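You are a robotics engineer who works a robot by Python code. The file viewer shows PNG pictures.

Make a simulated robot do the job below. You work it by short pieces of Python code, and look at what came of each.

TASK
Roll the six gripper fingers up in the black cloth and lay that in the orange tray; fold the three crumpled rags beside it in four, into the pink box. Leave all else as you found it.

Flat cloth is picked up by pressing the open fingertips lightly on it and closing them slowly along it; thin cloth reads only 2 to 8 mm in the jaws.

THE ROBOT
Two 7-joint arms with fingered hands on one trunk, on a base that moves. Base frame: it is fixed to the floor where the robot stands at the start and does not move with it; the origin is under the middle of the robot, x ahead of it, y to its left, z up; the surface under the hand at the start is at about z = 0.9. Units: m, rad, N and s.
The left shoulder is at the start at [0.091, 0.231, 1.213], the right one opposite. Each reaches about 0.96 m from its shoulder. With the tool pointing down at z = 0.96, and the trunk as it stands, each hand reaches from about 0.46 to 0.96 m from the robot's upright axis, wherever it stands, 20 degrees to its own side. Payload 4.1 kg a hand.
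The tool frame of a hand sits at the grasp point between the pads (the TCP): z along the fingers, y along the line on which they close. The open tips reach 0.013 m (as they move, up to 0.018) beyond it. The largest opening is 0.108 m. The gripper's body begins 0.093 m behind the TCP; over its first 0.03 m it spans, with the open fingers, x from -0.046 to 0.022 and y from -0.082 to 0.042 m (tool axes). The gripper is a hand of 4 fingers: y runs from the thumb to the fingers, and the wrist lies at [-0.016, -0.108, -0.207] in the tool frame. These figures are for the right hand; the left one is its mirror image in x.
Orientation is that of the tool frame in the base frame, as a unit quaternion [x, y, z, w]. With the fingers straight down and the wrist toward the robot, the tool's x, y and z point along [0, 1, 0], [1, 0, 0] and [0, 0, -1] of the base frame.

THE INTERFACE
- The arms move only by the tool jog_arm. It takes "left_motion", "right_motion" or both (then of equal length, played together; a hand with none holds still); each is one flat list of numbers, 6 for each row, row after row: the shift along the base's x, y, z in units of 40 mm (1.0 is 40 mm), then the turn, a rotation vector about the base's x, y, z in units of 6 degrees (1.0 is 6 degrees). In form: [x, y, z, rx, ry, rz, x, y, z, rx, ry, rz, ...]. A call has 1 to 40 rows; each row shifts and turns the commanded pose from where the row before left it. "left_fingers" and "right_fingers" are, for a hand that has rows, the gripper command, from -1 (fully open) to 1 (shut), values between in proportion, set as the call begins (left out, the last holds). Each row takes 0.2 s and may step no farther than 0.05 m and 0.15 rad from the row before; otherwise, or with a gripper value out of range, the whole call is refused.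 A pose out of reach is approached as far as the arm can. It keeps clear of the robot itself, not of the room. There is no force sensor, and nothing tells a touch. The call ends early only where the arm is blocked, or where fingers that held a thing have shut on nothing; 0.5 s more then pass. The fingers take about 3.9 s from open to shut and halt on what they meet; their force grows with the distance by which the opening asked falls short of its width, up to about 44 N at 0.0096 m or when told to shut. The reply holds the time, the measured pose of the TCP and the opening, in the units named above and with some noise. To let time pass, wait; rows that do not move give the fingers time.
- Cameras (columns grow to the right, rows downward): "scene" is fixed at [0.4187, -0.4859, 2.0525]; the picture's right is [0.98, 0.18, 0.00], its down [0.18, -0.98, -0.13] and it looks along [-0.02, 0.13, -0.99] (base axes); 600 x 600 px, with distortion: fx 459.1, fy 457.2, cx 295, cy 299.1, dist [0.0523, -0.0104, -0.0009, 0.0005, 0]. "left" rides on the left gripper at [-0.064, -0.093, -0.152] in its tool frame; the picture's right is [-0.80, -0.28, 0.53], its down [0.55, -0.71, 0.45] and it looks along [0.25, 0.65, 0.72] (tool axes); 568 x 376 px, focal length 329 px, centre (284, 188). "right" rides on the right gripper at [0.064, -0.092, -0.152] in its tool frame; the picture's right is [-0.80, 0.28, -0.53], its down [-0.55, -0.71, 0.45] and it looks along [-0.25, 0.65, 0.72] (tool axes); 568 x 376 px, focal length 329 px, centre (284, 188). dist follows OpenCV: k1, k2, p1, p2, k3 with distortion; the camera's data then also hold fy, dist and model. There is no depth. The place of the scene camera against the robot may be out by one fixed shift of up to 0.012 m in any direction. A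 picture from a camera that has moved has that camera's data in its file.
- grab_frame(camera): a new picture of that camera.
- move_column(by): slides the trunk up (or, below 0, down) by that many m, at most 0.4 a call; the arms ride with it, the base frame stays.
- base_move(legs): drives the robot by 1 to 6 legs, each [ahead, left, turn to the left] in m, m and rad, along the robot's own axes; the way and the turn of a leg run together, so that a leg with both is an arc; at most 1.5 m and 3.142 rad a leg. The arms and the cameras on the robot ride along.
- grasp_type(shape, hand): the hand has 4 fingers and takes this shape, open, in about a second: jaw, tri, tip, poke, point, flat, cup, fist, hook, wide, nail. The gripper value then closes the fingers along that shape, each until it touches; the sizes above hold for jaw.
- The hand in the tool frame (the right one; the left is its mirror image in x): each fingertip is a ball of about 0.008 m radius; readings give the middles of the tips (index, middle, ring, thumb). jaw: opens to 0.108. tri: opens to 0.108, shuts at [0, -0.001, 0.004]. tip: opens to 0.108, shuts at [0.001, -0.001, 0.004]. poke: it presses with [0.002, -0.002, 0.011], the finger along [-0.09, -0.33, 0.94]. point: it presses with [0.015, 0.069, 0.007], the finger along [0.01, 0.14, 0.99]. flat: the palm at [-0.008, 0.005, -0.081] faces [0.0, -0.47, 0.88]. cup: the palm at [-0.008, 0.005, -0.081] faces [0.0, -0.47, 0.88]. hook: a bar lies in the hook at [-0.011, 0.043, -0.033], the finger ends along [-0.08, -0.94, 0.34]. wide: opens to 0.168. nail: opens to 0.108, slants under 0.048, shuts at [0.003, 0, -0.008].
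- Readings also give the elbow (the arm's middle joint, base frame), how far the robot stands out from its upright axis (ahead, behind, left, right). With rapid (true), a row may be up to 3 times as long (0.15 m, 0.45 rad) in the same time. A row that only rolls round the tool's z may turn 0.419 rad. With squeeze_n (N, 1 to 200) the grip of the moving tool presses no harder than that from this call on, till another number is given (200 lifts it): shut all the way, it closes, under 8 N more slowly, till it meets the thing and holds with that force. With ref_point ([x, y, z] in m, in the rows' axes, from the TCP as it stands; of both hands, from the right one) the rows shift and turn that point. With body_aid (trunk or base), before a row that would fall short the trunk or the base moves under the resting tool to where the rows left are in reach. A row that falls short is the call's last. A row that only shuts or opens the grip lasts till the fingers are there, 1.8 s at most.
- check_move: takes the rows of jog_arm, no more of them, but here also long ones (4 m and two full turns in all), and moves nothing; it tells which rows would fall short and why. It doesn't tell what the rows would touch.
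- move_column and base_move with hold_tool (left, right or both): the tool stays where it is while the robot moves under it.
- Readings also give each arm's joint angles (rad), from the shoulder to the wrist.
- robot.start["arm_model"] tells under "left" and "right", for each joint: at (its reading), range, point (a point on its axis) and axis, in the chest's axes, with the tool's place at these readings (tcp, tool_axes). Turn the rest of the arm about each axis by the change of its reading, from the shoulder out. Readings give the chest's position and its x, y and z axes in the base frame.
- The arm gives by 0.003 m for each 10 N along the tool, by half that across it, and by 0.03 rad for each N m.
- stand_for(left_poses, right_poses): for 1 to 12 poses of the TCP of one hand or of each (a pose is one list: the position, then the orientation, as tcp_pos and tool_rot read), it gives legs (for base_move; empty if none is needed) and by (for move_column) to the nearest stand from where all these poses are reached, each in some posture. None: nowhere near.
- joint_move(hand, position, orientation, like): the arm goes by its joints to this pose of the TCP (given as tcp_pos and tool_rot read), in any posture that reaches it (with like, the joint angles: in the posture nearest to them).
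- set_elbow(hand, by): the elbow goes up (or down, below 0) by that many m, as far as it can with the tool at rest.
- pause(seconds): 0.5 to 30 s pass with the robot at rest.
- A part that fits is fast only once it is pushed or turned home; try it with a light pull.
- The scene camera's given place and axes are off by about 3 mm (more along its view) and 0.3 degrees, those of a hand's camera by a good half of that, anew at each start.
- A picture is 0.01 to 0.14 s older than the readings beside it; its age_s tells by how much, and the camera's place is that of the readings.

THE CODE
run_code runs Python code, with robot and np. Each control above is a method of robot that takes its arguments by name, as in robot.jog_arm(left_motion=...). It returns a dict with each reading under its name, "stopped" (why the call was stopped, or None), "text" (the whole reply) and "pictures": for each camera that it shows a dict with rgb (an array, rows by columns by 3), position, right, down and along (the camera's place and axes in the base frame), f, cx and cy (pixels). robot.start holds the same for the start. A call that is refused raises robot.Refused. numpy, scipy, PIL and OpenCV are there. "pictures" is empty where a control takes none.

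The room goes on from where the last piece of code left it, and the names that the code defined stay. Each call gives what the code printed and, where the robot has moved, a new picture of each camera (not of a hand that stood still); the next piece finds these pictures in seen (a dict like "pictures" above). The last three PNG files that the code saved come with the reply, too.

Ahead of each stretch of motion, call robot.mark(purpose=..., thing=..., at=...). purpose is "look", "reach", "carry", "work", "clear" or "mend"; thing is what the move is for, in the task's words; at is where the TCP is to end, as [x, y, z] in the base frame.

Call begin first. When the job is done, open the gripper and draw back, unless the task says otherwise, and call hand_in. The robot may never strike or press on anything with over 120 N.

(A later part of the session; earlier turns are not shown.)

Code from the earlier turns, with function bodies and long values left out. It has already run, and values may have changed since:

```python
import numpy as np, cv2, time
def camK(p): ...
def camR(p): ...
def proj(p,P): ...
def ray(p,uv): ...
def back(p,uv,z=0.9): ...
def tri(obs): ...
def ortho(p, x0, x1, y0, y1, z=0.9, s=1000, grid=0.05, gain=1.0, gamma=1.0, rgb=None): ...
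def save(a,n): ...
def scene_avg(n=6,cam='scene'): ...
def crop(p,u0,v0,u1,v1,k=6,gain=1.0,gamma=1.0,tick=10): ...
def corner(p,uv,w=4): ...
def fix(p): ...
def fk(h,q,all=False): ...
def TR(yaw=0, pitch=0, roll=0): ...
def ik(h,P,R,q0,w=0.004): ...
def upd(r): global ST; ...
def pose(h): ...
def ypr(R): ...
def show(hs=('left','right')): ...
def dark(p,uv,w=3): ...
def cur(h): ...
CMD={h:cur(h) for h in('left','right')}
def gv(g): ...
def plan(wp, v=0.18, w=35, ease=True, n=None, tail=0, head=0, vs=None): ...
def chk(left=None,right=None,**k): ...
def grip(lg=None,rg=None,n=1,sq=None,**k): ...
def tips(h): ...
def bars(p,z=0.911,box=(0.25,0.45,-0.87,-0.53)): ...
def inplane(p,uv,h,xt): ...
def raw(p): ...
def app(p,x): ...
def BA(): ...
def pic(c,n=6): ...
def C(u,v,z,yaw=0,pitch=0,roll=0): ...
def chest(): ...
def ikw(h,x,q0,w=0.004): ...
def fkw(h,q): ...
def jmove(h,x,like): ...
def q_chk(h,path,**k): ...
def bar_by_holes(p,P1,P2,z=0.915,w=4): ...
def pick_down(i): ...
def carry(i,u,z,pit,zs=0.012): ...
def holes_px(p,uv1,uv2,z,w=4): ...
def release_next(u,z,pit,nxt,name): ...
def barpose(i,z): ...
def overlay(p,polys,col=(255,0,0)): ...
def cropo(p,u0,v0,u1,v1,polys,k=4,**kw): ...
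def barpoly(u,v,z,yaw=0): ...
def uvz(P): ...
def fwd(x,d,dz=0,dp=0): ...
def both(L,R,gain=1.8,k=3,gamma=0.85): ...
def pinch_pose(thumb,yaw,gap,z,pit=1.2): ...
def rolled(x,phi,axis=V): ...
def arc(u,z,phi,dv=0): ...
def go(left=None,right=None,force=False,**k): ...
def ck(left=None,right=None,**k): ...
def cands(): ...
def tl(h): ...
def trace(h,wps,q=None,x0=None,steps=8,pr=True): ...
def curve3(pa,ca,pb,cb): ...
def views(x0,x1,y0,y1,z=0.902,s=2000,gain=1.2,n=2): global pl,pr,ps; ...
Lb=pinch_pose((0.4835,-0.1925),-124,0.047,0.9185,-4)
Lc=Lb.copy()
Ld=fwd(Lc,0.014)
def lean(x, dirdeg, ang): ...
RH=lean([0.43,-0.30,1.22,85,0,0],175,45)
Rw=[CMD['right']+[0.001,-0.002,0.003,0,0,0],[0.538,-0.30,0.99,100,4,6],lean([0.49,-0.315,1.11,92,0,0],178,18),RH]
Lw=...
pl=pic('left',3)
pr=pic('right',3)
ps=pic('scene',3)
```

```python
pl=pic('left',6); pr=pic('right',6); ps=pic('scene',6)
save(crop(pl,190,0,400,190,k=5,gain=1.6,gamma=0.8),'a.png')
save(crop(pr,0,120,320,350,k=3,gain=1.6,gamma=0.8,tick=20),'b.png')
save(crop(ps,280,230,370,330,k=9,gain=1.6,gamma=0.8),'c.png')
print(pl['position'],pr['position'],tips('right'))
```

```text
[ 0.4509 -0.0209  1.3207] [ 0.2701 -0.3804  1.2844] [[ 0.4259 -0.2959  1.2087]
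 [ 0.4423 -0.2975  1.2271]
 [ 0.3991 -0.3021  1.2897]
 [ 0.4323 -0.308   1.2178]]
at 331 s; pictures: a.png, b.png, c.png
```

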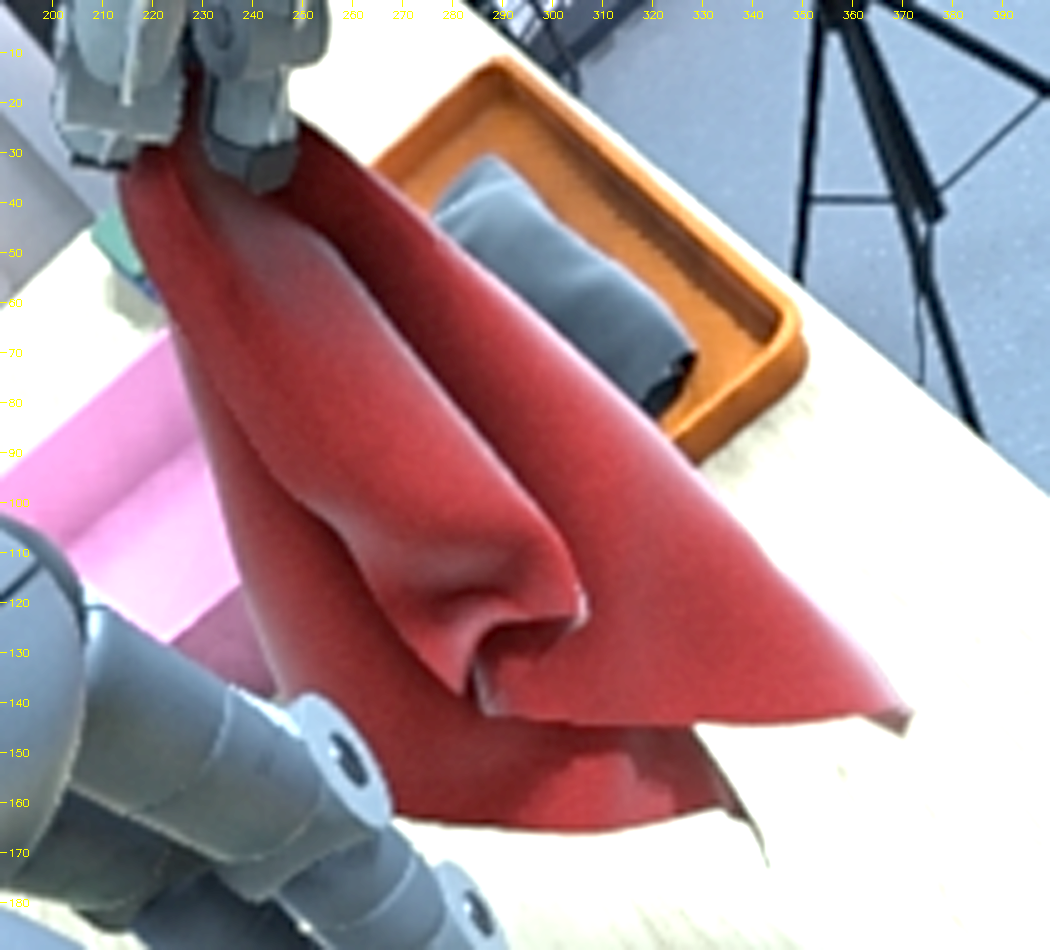

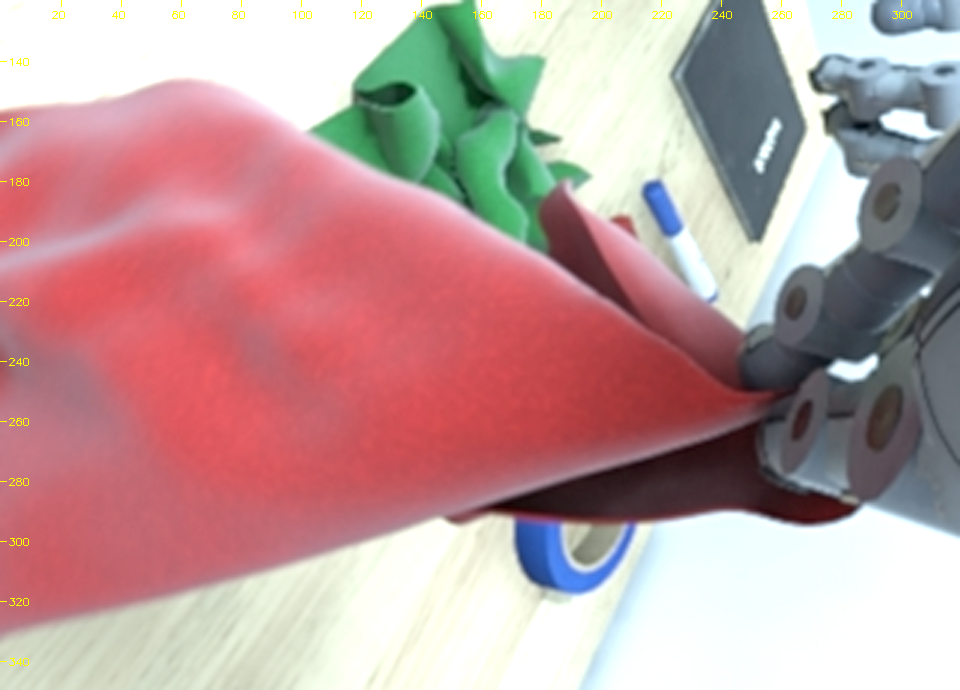

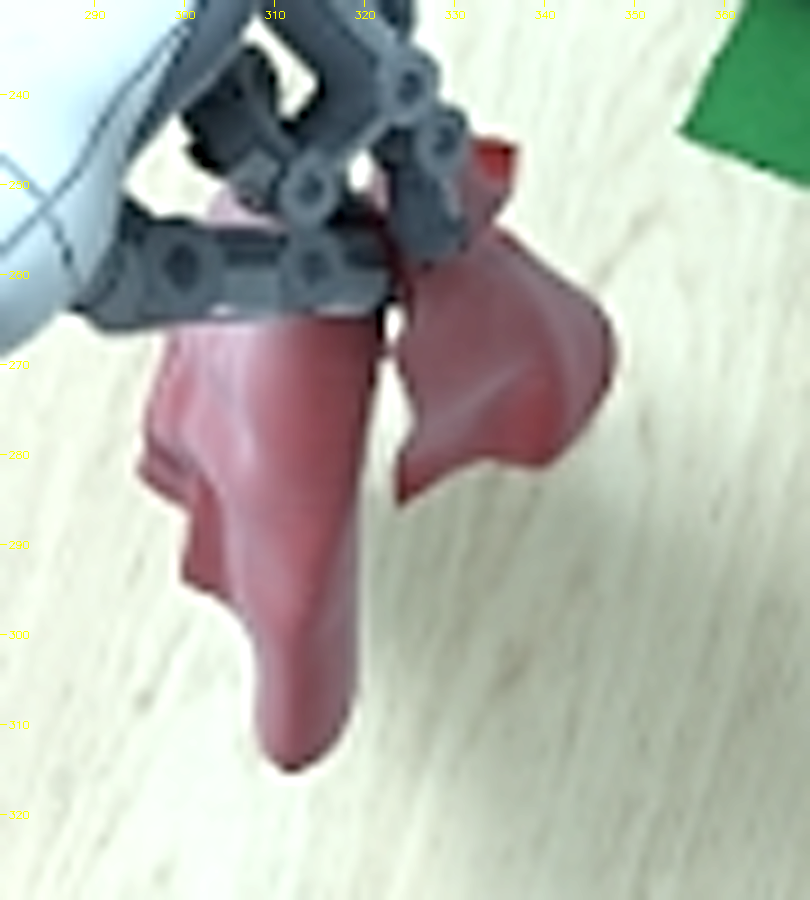

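```python
print('top corner',tri([(pl,(282,138.5)),(pr,(189,180)),(ps,(336.5,245.5))]))
print('bottom corner',tri([(pr,(148,292)),(ps,(324,285.5))]))
print('low1',tri([(pl,(343,172)),(ps,(300,294))]),tri([(pl,(343,172)),(ps,(295,282))]))
print('low2',tri([(pl,(370,146)),(ps,(295,282))]),tri([(pl,(370,146)),(ps,(300,294))]))
print('top end edge\n',curve3(pl,[(215,45),(225,65),(237,85),(248,99),(258,108),(270,125)],ps,[(326,258),(332,254),(335,251),(337,246)]).round(3))
print('bottom end edge\n',curve3(pr,[(283,290),(268,294),(245,290),(215,293),(185,293),(160,291)],ps,[(322,250),(324,258),(324.5,268),(326,275),(324,285)]).round(3))
print('bottom bulge\n',curve3(pl,[(226,72),(233,98),(240,122),(244,135),(268,163),(300,166),(335,161)],ps,[(333,255),(343,261),(348,268),(346,276),(340,281),(332,281),(324,285)]).round(3))
```

```text
top corner (array([ 0.4569, -0.2457,  1.1258]), [9.351004403132398, 17.03212701409355, 3.184697585411332])
bottom corner (array([ 0.4502, -0.3347,  1.1353]), [8.616748131461442, 2.4285038083301536])
low1 (array([ 0.4191, -0.3376,  0.9295]), [11.01941793039779, 6.556543507159952]) (array([ 0.4113, -0.3147,  0.9586]), [18.510459416492516, 10.408346415007731])
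low2 (array([ 0.3861, -0.3148,  0.9617]), [0.0043499275999687856, 0.009315348677800863]) (array([ 0.3924, -0.3364,  0.9373]), [7.638049156422595, 4.349641321312267])
top end edge
 [[ 0.451 -0.292  1.213  0.011]
 [ 0.456 -0.283  1.2    0.007]
 [ 0.459 -0.271  1.187  0.006]
 [ 0.461 -0.265  1.174  0.009]
 [ 0.46  -0.269  1.159  0.005]
 [ 0.462 -0.258  1.145  0.006]]
bottom end edge
 [[ 0.441 -0.316  1.226  0.085]
 [ 0.443 -0.319  1.218  0.027]
 [ 0.444 -0.319  1.203  0.065]
 [ 0.448 -0.323  1.183  0.04 ]
 [ 0.45  -0.326  1.162  0.075]
 [ 0.451 -0.327  1.143  0.03 ]]
bottom bulge
 [[ 0.461 -0.336  1.17   0.016]
 [ 0.47  -0.288  1.172  0.044]
 [ 0.482 -0.288  1.149  0.03 ]
 [ 0.492 -0.31   1.119  0.008]
 [ 0.495 -0.301  1.076  0.025]
 [ 0.473 -0.308  1.031  0.04 ]
 [ 0.446 -0.313  0.989 11.952]]
at 331 s; pictures: none, as the robot has not moved
```

```python
Rw=[[0.425,-0.27,1.225,45,0,-22],[0.415,-0.245,1.20,10,0,-5],[0.415,-0.30,1.145,5,0,0],[0.415,-0.43,1.04,5,0,0]]
Lw=[[0.49,-0.10,1.15,-102,0,0],[0.47,-0.09,1.12,-105,0,0],[0.45,-0.10,1.08,-110,0,0],[0.42,-0.16,1.0,-118,0,0]]
trace('right',Rw); trace('left',Lw)
print(ck(left=Lw,right=Rw,v=0.1,w=28))
```

```text
right [0.425, -0.27, 1.225, 45.0, 0.0, -22.0] q [1.8, 1.3, -1.27, 2.23, 1.41, -1.22, 0.54] e 0.0 maxstep 0.84 elb [ 0.15 -0.6   1.36]
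right [0.415, -0.245, 1.2, 10.0, 0.0, -5.0] q [1.93, 1.22, -1.44, 2.23, 1.41, -1.33, 1.29] e 0.0 maxstep 0.10 elb [ 0.17 -0.57  1.39]
right [0.415, -0.3, 1.145, 5.0, 0.0, 0.0] q [1.69, 1.36, -1.36, 2.31, 1.28, -1.28, 1.34] e 0.0001 maxstep 0.03 elb [ 0.14 -0.63  1.34]
right [0.415, -0.43, 1.04, 5.0, 0.0, 0.0] q [0.97, 1.52, -0.92, 2.3, 1.07, -1.15, 1.08] e 0.0001 maxstep 0.10 elb [ 0.06 -0.69  1.23]
left [0.49, -0.1, 1.15, -102.0, 0.0, 0.0] q [2.29, 0.42, -2.44, 1.04, -2.79, -1.21, -1.54] e 0.0 maxstep 0.05 elb [0.22 0.09 1.45]
left [0.47, -0.09, 1.12, -105.0, 0.0, 0.0] q [2.29, 0.45, -2.44, 1.17, -2.78, -1.15, -1.63] e 0.0 maxstep 0.02 elb [0.22 0.1  1.46]
left [0.45, -0.1, 1.08, -110.0, 0.0, 0.0] q [2.27, 0.42, -2.44, 1.24, -2.76, -1.1, -1.74] e 0.0 maxstep 0.01 elb [0.22 0.09 1.45]
left [0.42, -0.16, 1.0, -118.0, 0.0, 0.0] q [2.2, 0.26, -2.41, 1.24, -2.72, -1.02, -1.86] e 0.0 maxstep 0.02 elb [0.24 0.04 1.41]
(29, 'every row is in reach')
at 333 s; pictures: scene
```

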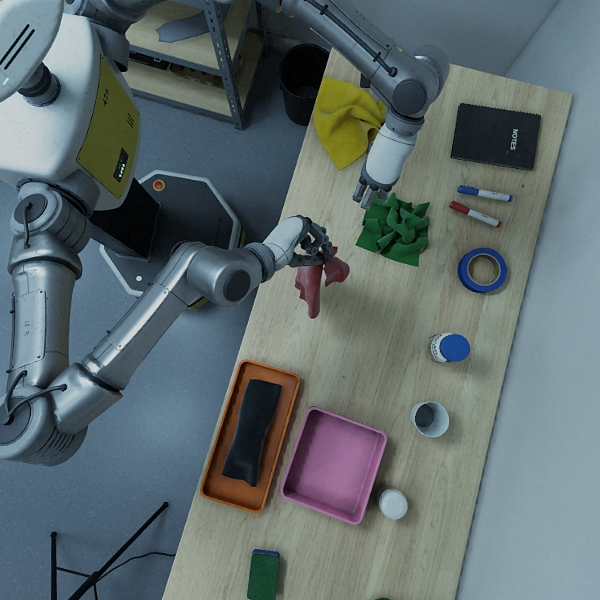

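```python
Rw=[[0.43,-0.27,1.225,45,0,-22],[0.43,-0.245,1.20,10,0,-5],[0.43,-0.30,1.145,5,0,0],[0.43,-0.43,1.04,5,0,0]]
robot.mark(purpose='mend',thing='lay the lower end of the red rag on the table',at=[0.43,-0.43,1.04])
r=go(left=Lw,right=Rw,v=0.1,w=28,tail=1)
views(0.28,0.60,-0.52,-0.15,s=2400,n=3,gain=1.2)
```

```text
left [0.4188, -0.1598, 0.9995, -117.7669, 0.0837, 0.1387] err [-1.2  0.2 -0.5  0.2  0.1  0.1] gap 0.0437 t 339.7
  right [0.43, -0.4287, 1.0406, 4.9439, 0.1619, -0.007] err [ 0.   1.3  0.6 -0.1  0.2 -0. ] gap 0.0 t 339.7
at 340 s; pictures: scene, right, left, a.png, b.png, c.png
```

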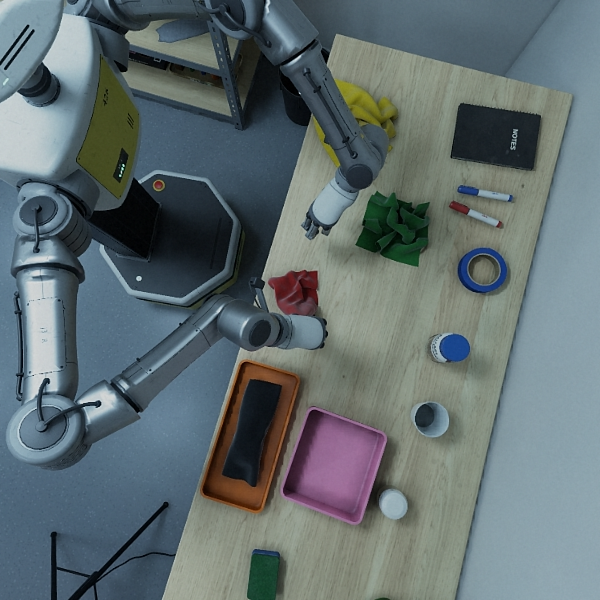

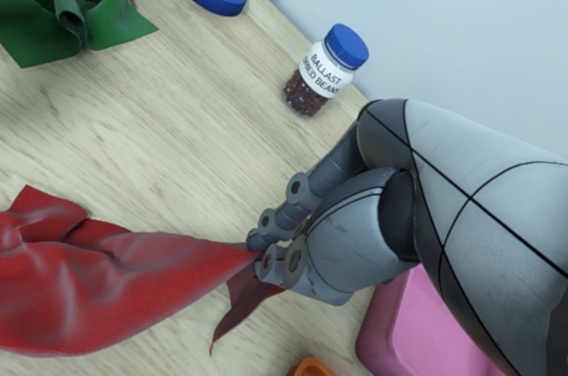

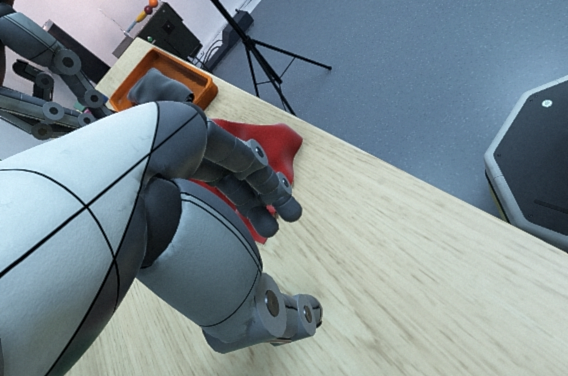

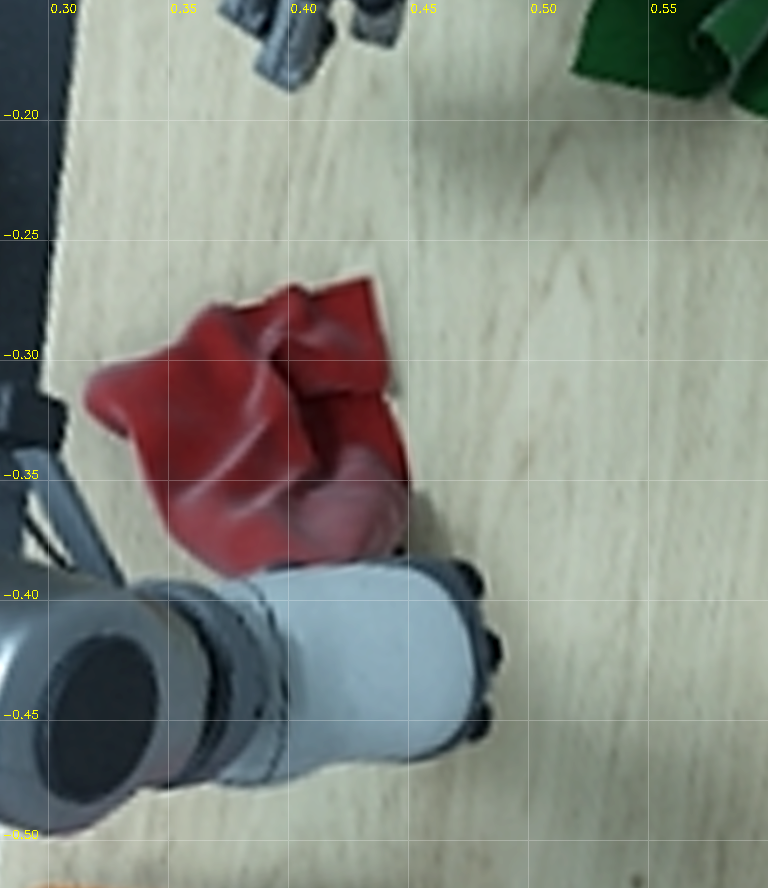

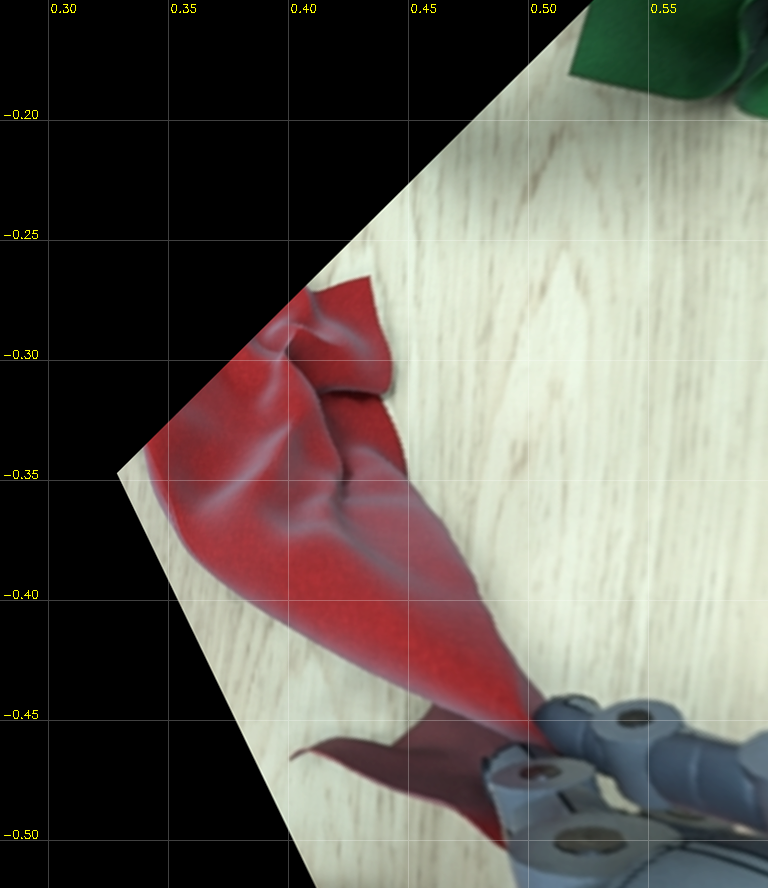

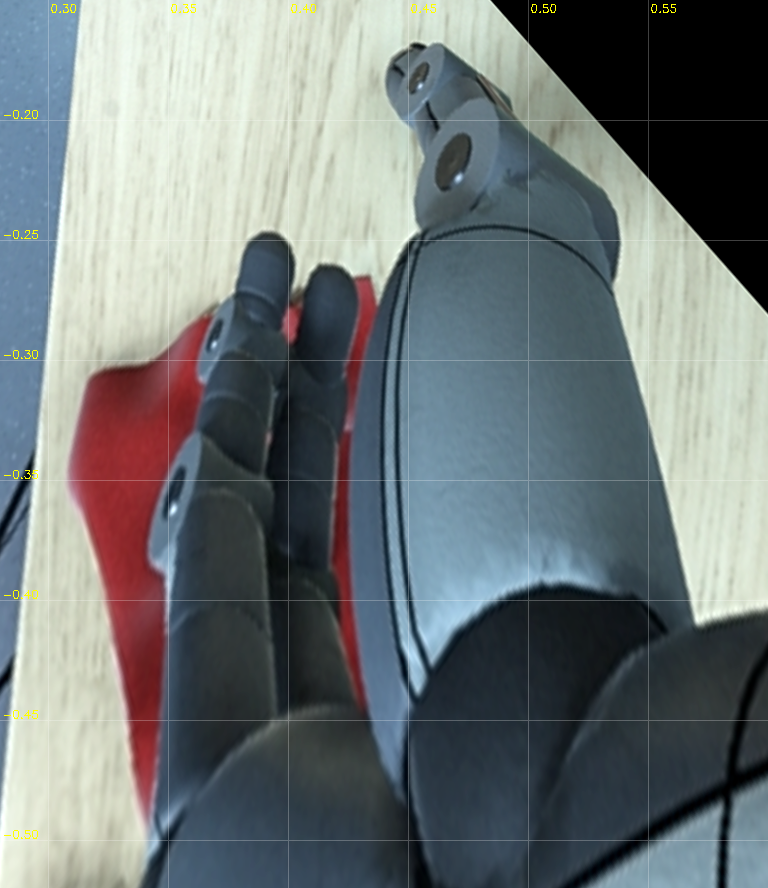

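```python
pl=pic('left',6); pr=pic('right',6); ps=pic('scene',8)
save(crop(pl,200,105,320,215,k=8,gain=1.5,gamma=0.9),'a.png')
save(crop(ps,260,262,330,325,k=14,gain=1.8,gamma=0.9),'b.png')
save(crop(pr,0,170,290,376,k=3,gain=1.4,gamma=0.9,tick=20),'c.png')
```

```text
at 340 s; pictures: a.png, b.png, c.png
```

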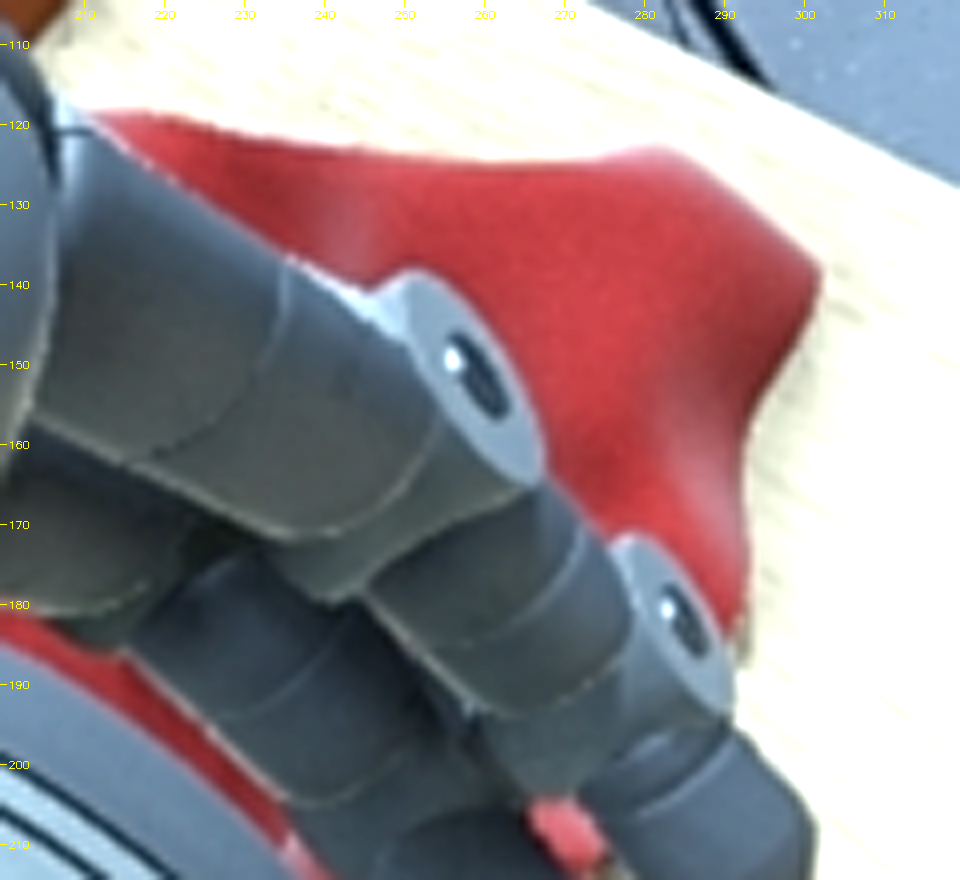

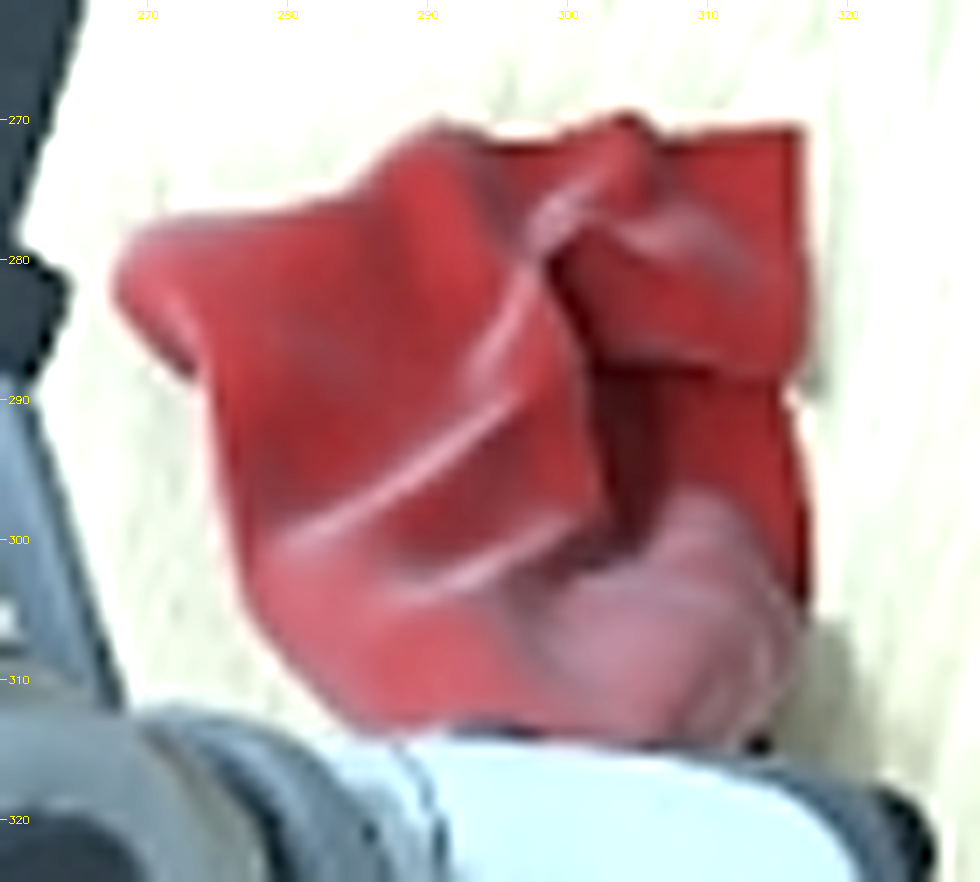

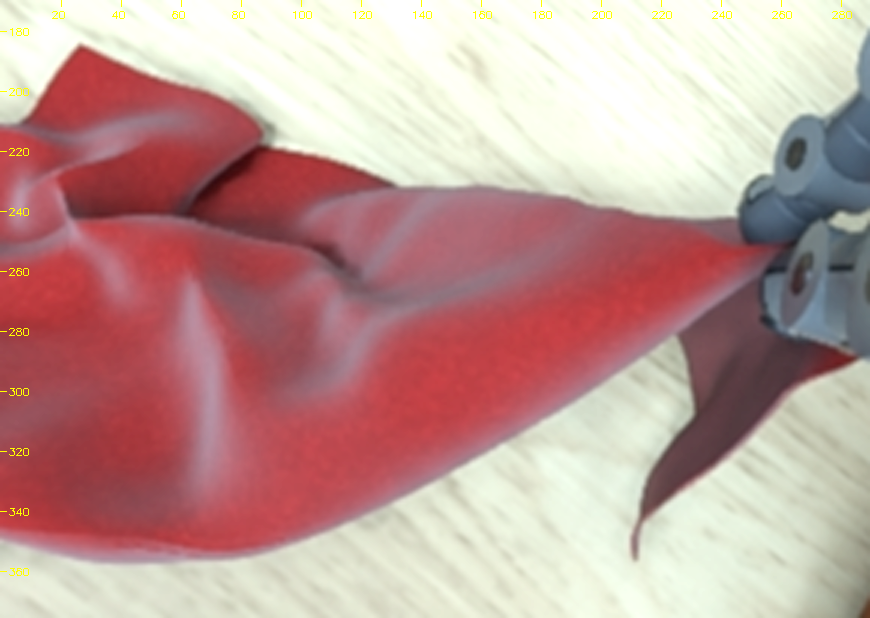

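```python
N0=np.array([0.328,-0.319,0.920,-152,-3,0])
Lw=[[0.35,-0.27,1.0,-140,0,0],N0+[0,0.004,0.05,0,0,0],N0]
q=trace('left',Lw); print(ck(left=Lw,v=0.1,w=28))
Lw2=[[0.36,-0.29,1.0,-155,-5,0],[0.475,-0.24,1.055,-155,-15,0],[0.345,-0.24,0.915,-160,0,0]]
trace('left',Lw2,q=q,x0=N0); print(ck(left=Lw+Lw2,v=0.15,w=35))
Rw2=[[0.44,-0.44,1.05,3,0,0],[0.475,-0.445,1.055,0,0,0],[0.345,-0.445,0.915,-5,0,0]]
trace('right',Rw2); print(ck(right=Rw2,v=0.15))
```

```text
left [0.35, -0.27, 1.0, -140.0, 0.0, 0.0] q [2.25, 0.03, -2.31, 1.11, -2.73, -1.17, -1.96] e 0.0 maxstep 0.05 elb [ 0.21 -0.05  1.39]
left [0.328, -0.315, 0.97, -152.0, -3.0, 0.0] q [2.23, -0.13, -2.29, 0.96, -2.79, -1.25, -2.01] e 0.0001 maxstep 0.02 elb [ 0.2  -0.1   1.35]
left [0.328, -0.319, 0.92, -152.0, -3.0, 0.0] q [2.15, -0.19, -2.31, 0.92, -2.82, -1.2, -2.03] e 0.0001 maxstep 0.01 elb [ 0.2  -0.11  1.32]
(13, "left hand would fall short: row 7, 8, 9, 10, 11, 12, 13 (row 7: the arm would meet the robot's body; short by 0.019 m and 0.07 rad; another posture of")
left [0.36, -0.29, 1.0, -155.0, -5.0, 0.0] q [2.24, -0.1, -2.32, 0.9, -2.83, -1.35, -2.06] e 0.0001 maxstep 0.02 elb [ 0.2  -0.09  1.36]
left [0.475, -0.24, 1.055, -155.0, -15.0, 0.0] q [2.14, -0.13, -2.55, 0.5, -2.84, -1.6, -2.09] e 0.0098 maxstep 0.09 elb [ 0.22 -0.08  1.32]
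left [0.345, -0.24, 0.915, -160.0, 0.0, 0.0] q [2.11, -0.07, -2.36, 1.03, -2.84, -1.28, -2.25] e 0.0001 maxstep 0.12 elb [ 0.23 -0.07  1.32]
(25, "left hand would fall short: row 5, 6, 7, 8, 9, 14, 15, 16, 17 (row 5: the arm would meet the robot's body; short by 0.015 m and 0.052 rad; another pos")
right [0.44, -0.44, 1.05, 3.0, 0.0, 0.0] q [1.1, 1.52, -1.04, 2.22, 1.1, -1.12, 1.07] e 0.0 maxstep 0.76 elb [ 0.07 -0.69  1.25]
right [0.475, -0.445, 1.055, 0.0, 0.0, 0.0] q [1.22, 1.46, -1.16, 2.11, 1.11, -1.12, 1.08] e 0.0 maxstep 0.02 elb [ 0.1  -0.67  1.26]
right [0.345, -0.445, 0.915, -5.0, 0.0, 0.0] q [0.49, 1.47, -0.84, 2.44, 0.59, -1.19, 1.39] e 0.0001 maxstep 0.10 elb [ 0.01 -0.71  1.16]
(12, 'every row is in reach')
at 340 s; pictures: scene
```

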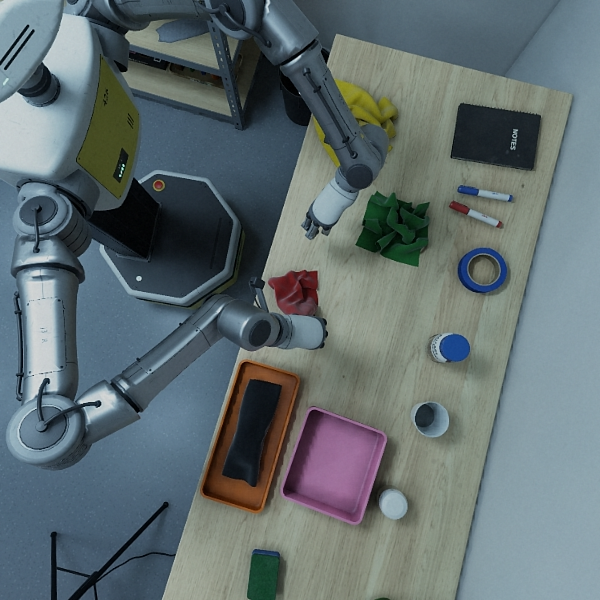

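```python
robot.mark(purpose='reach',thing='stand from which both hands reach the red rag and the pink box',at=[0.42,-0.16,1.0])
r=upd(robot.base_move(legs=[[0.005,-0.17,0.0]],hold_tool='both'))
show()
for h in('left','right'): CMD[h]=cur(h)
Lw=[[0.35,-0.27,1.0,-140,0,0],N0+[0,0.004,0.05,0,0,0],N0]
print(ck(left=Lw,v=0.1,w=28)); print(ck(left=Lw+Lw2,v=0.15,w=35)); print(ck(right=Rw2,v=0.15))
```

```text
left [0.42, -0.1643, 0.9996] [-117.8    0.1    0.1] gap 0.0437 q [2.201, 0.567, -2.538, 1.478, -2.808, -1.033, -2.07] elb [0.238, -0.023, 1.438]
right [0.4306, -0.4328, 1.0407] [ 4.9  0.2 -0. ] gap 0.0 q [1.716, 1.211, -1.709, 2.342, 0.958, -1.136, 1.627] elb [0.191, -0.766, 1.329]
t 345.2 stopped None base [-0.1626, -0.277, 0.013] chest [-0.1583, -0.2784, 1.1889]
(13, 'every row is in reach')
(25, "left hand would fall short: row 15, 16, 17 (row 15: the arm would meet the robot's body; short by 0.015 m and 0.017 rad; another posture of the arm re")
(12, 'every row is in reach')
at 345 s; pictures: scene, right, left
```

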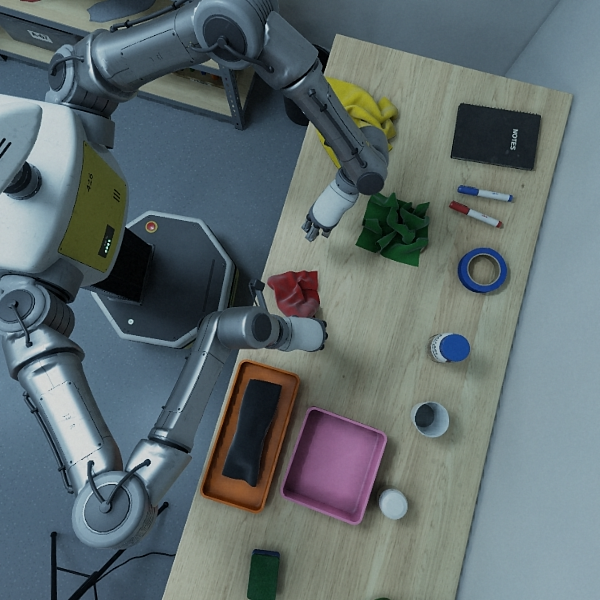

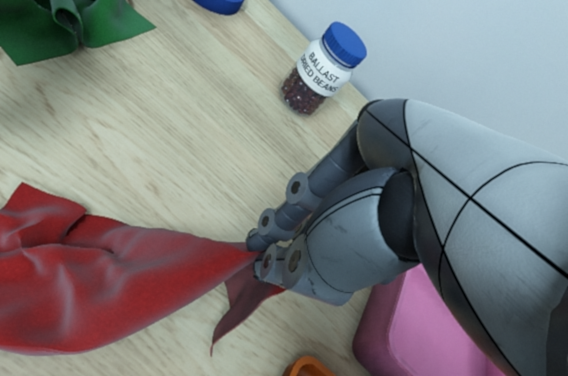

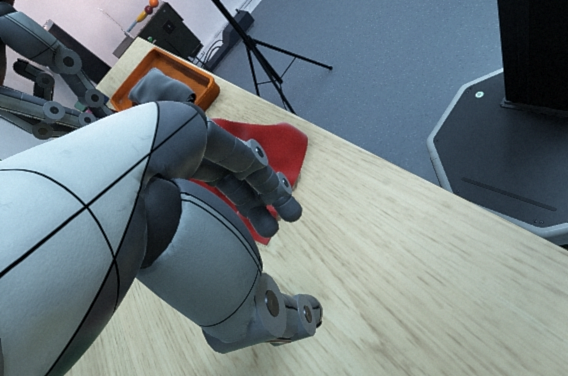

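```python
robot.mark(purpose='reach',thing='lower end of the fold of the red rag',at=[float(v) for v in N0[:3]])
r=go(left=[[0.35,-0.27,1.0,-140,0,0],N0+[0,0.004,0.055,0,0,0]],v=0.1,w=28,lg=0.042)
views(0.27,0.55,-0.42,-0.16,s=3000,n=3,gain=1.3)
print(tips('left'))
```

```text
left [0.328, -0.3151, 0.9752, -151.9131, -2.8116, -0.216] err [ 0.  -0.1  0.2  0.1  0.2 -0.2] gap 0.0424 t 347.9
[[ 0.2983 -0.3203  0.9695]
 [ 0.3068 -0.3372  0.9699]
 [ 0.3448 -0.3372  1.036 ]
 [ 0.3549 -0.3035  0.9738]]
at 348 s; pictures: scene, left, a.png, b.png, c.png
```

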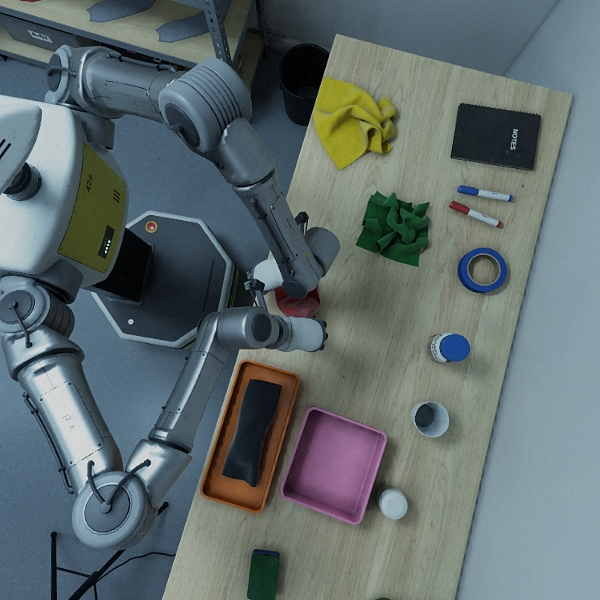

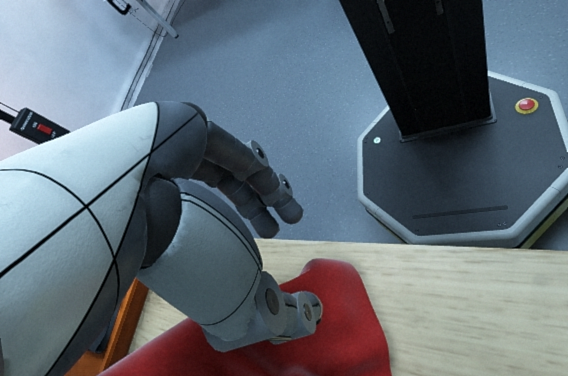

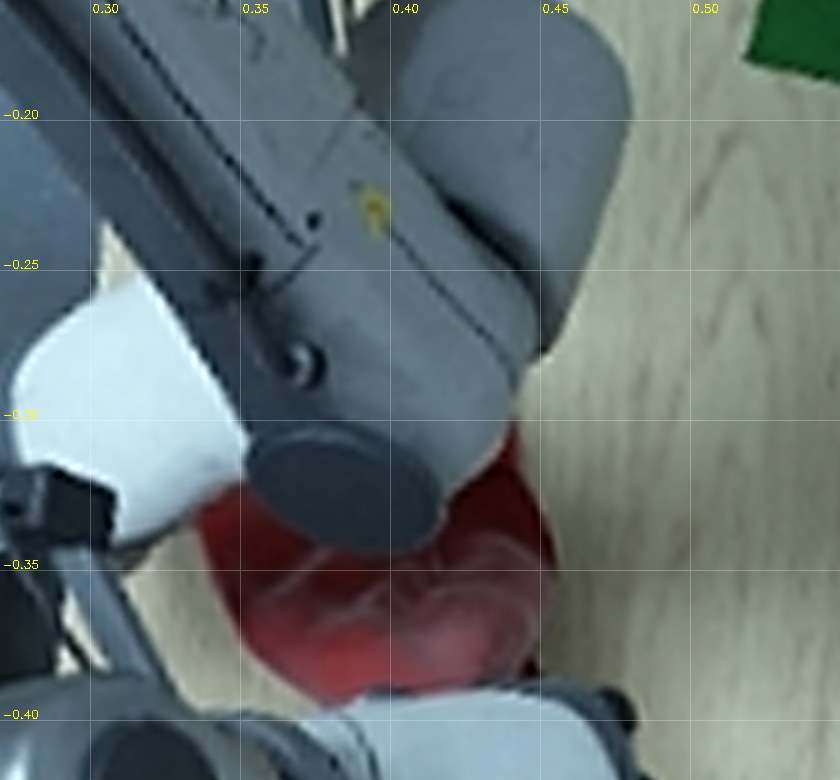

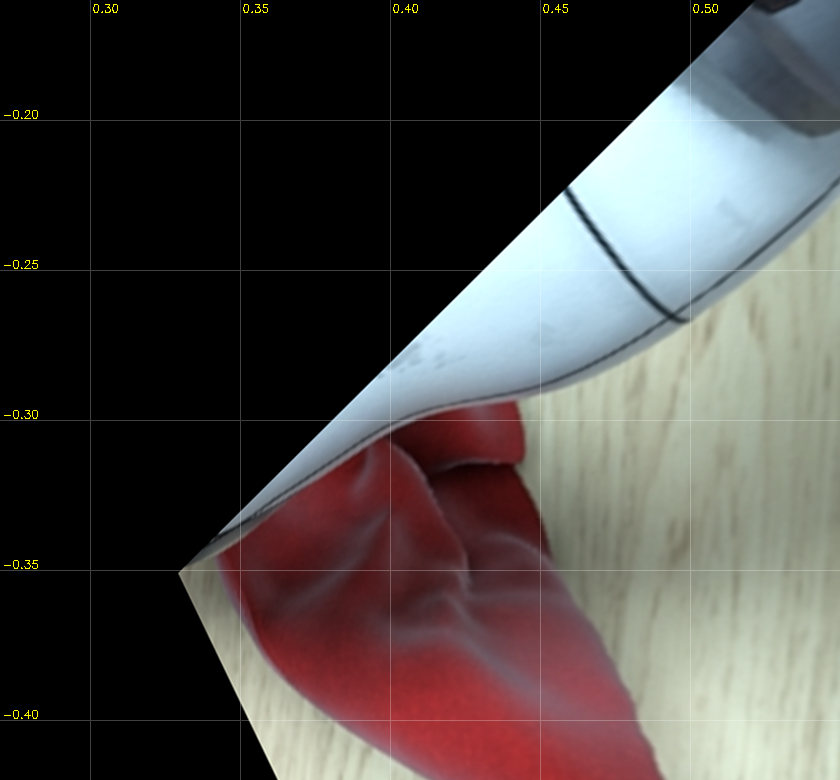

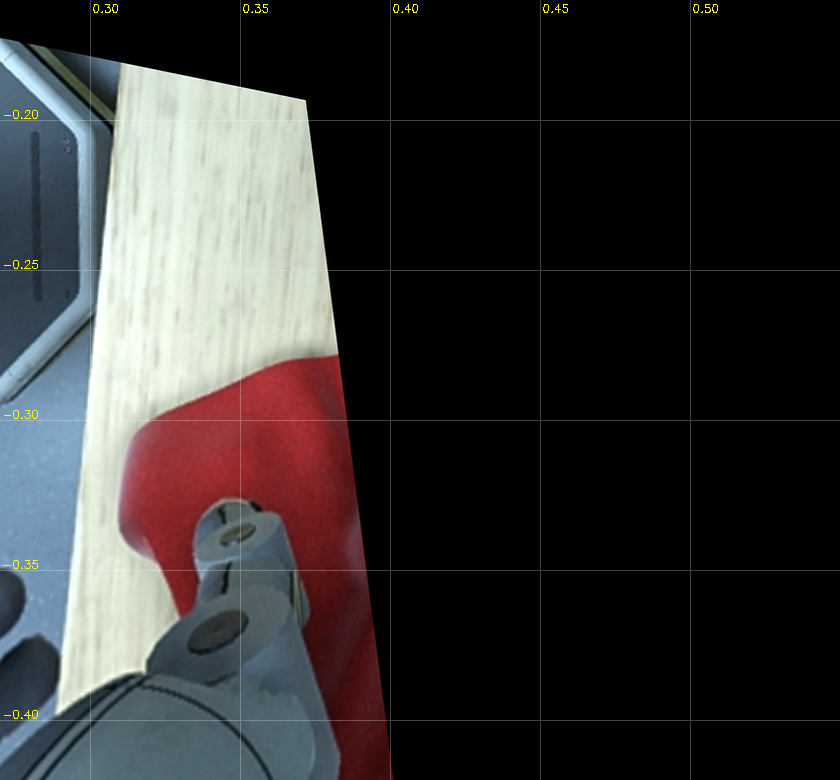

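```python
N0=lean([0.329,-0.318,0.919,-143,-4,0],100,8); print(N0)
r=go(left=[N0+[0,0,0.028,0,0,0],N0],vs=[0.05,0.04],w=20,tail=0)
pl=pic('left',2); a=crop(pl,200,170,400,370,k=4,gain=1.3)
r=go(left=[N0+[0,0,-0.001,0,0,0]],lg=0,sq=15,n=8,ease=False,tail=2)
print(tl('left'))
pl=pic('left',2)
save(np.vstack([a,crop(pl,200,170,400,370,k=4,gain=1.3)]),'a.png')
```

```text
[   0.329    -0.318     0.919  -142.7294   -0.3465    7.1234]
  left [0.3285, -0.3185, 0.9189, -142.9134, -0.1924, 6.8175] err [-0.5 -0.5 -0.1 -0.2  0.2 -0.3] gap 0.0424 t 350.0
  left [0.3291, -0.3177, 0.9184, -142.9134, -0.1924, 6.8175] err [ 0.1  0.3  0.4 -0.2  0.2 -0.3] gap 0.0 t 354.7
[[-0.0096, 0.0034, 0.0048], [0.0086, 0.003, 0.0048], [0.028, -0.0049, -0.0711], [-0.0005, -0.0088, 0.0042]]
at 355 s; pictures: scene, left, a.png
```

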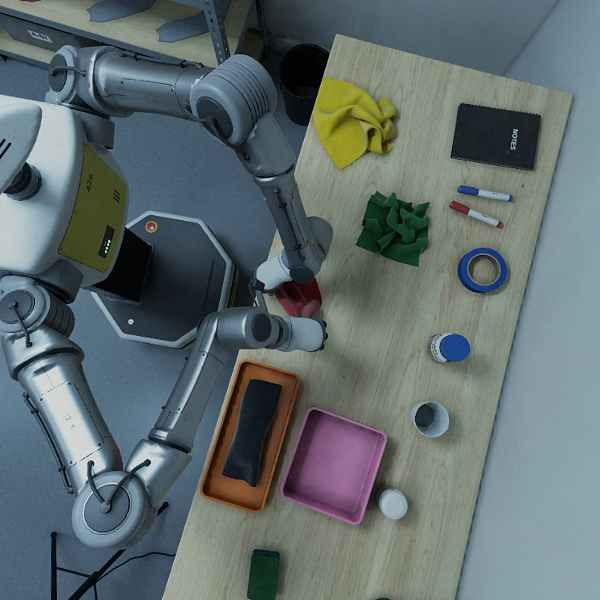

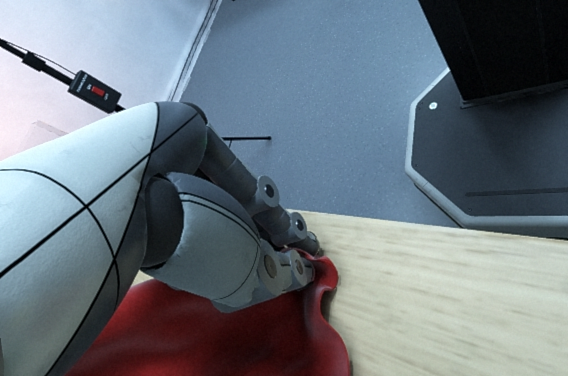

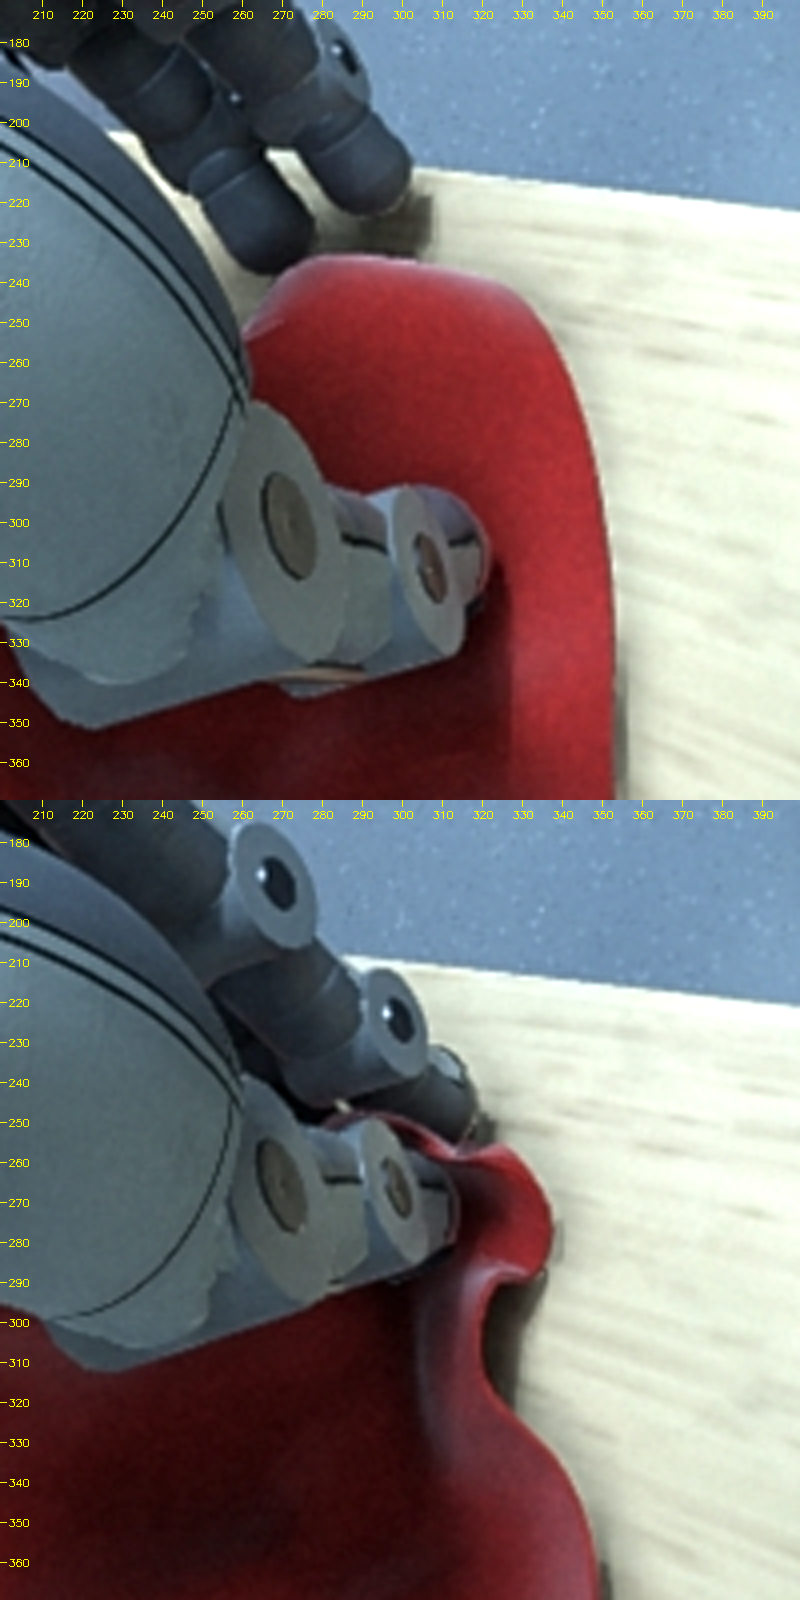

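```python
Lw=[[0.345,-0.295,0.97,-145,-3,5],[0.45,-0.238,1.065,-150,-12,0]]
Rw=[[0.435,-0.437,1.048,4,0,0],[0.45,-0.44,1.065,0,0,0]]
print(ck(left=Lw,right=Rw,v=0.1))
robot.mark(purpose='mend',thing='hang the half-folded red rag straight from its fold',at=Lw[-1][:3])
r=go(left=Lw,right=Rw,v=0.1,tail=2)
print(tl('left'),tl('right'))
pl=pic('left',3); pr=pic('right',3); ps=pic('scene',3)
save(crop(ps,260,220,380,360,k=6,gain=1.3),'a.png')
```

```text
(12, 'left hand would fall short: row 11, 12 (row 11: joint 3, 5 at its end (1 is at the shoulder); short by 0.012 m and 0.017 rad; another posture of the a')
Traceback (most recent call last):
  File "code140", line 6, in <module>
    r=go(left=Lw,right=Rw,v=0.1,tail=2)
  File "code75", line 8, in go
    if 'every row is in reach' not in t and not force: raise Exception(t)
                                                       ^^^^^^^^^^^^^^^^^^
Exception: left hand would fall short: row 11, 12 (row 11: joint 3, 5 at its end (1 is at the shoulder); short by 0.012 m and 0.017 rad; another posture of the arm reaches the last pose; with body_aid the robot looks for a place from which the rows are in reach)
left fingertips at the last pose, as now bent (base frame): [[0.443, -0.23, 1.06], [0.452, -0.246, 1.061], [0.456, -0.267, 1.136], [0.458, -0.232, 1.063]]
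right fingertips at the last pose, as now bent (base frame): [[0.452, -0.429, 1.061], [0.452, -0.452, 1.061], [0.445, -0.467, 1.136], [0.442, -0.439, 1.061]]
at 355 s; pictures: scene
```

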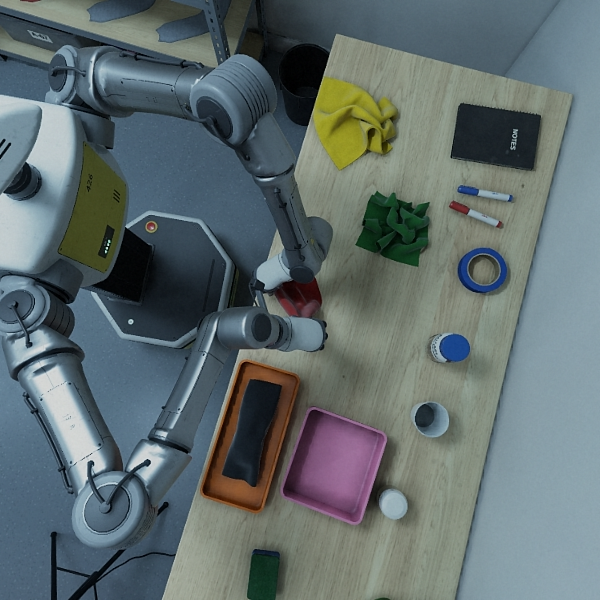

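```python
ok=None
for yaw,pit,rol in[(-145,-4,5),(-140,0,8),(-135,0,8),(-130,0,5)]:
    Lw=[[0.345,-0.295,0.97,-143,-1,6],[0.46,-0.238,1.065,yaw,pit,rol]]
    n,t=ck(left=Lw,v=0.1); print(yaw,pit,rol,t)
    if 'every row' in t: ok=Lw; break
Rw=[[0.435,-0.437,1.048,4,0,0],[0.46,-0.44,1.065,0,0,0]]
if ok:
    r=go(left=ok,right=Rw,v=0.1,tail=2)
    print(tl('left'),tl('right'))
    pl=pic('left',3); pr=pic('right',3); ps=pic('scene',3)
    save(crop(ps,260,220,380,360,k=6,gain=1.3),'a.png')
```

```text
-145 -4 5 every row is in reach
  left [0.4605, -0.2393, 1.0653, -145.319, -3.8422, 5.1061] err [ 0.5 -1.3  0.3 -0.3  0.2  0.1] gap 0.0 t 358.0
  right [0.4601, -0.4384, 1.0657, 0.1619, 0.2432, 0.0807] err [0.1 1.6 0.7 0.2 0.2 0.1] gap 0.0 t 358.0
[[-0.0096, 0.0034, 0.0048], [0.0073, 0.0043, 0.0045], [0.028, -0.0049, -0.0711], [-0.0005, -0.0088, 0.0042]] [[0.0115, 0.0028, 0.0054], [-0.0116, 0.0022, 0.0037], [-0.0263, -0.005, -0.0709], [0.0004, -0.0082, 0.0038]]
at 358 s; pictures: scene, right, left, a.png
```

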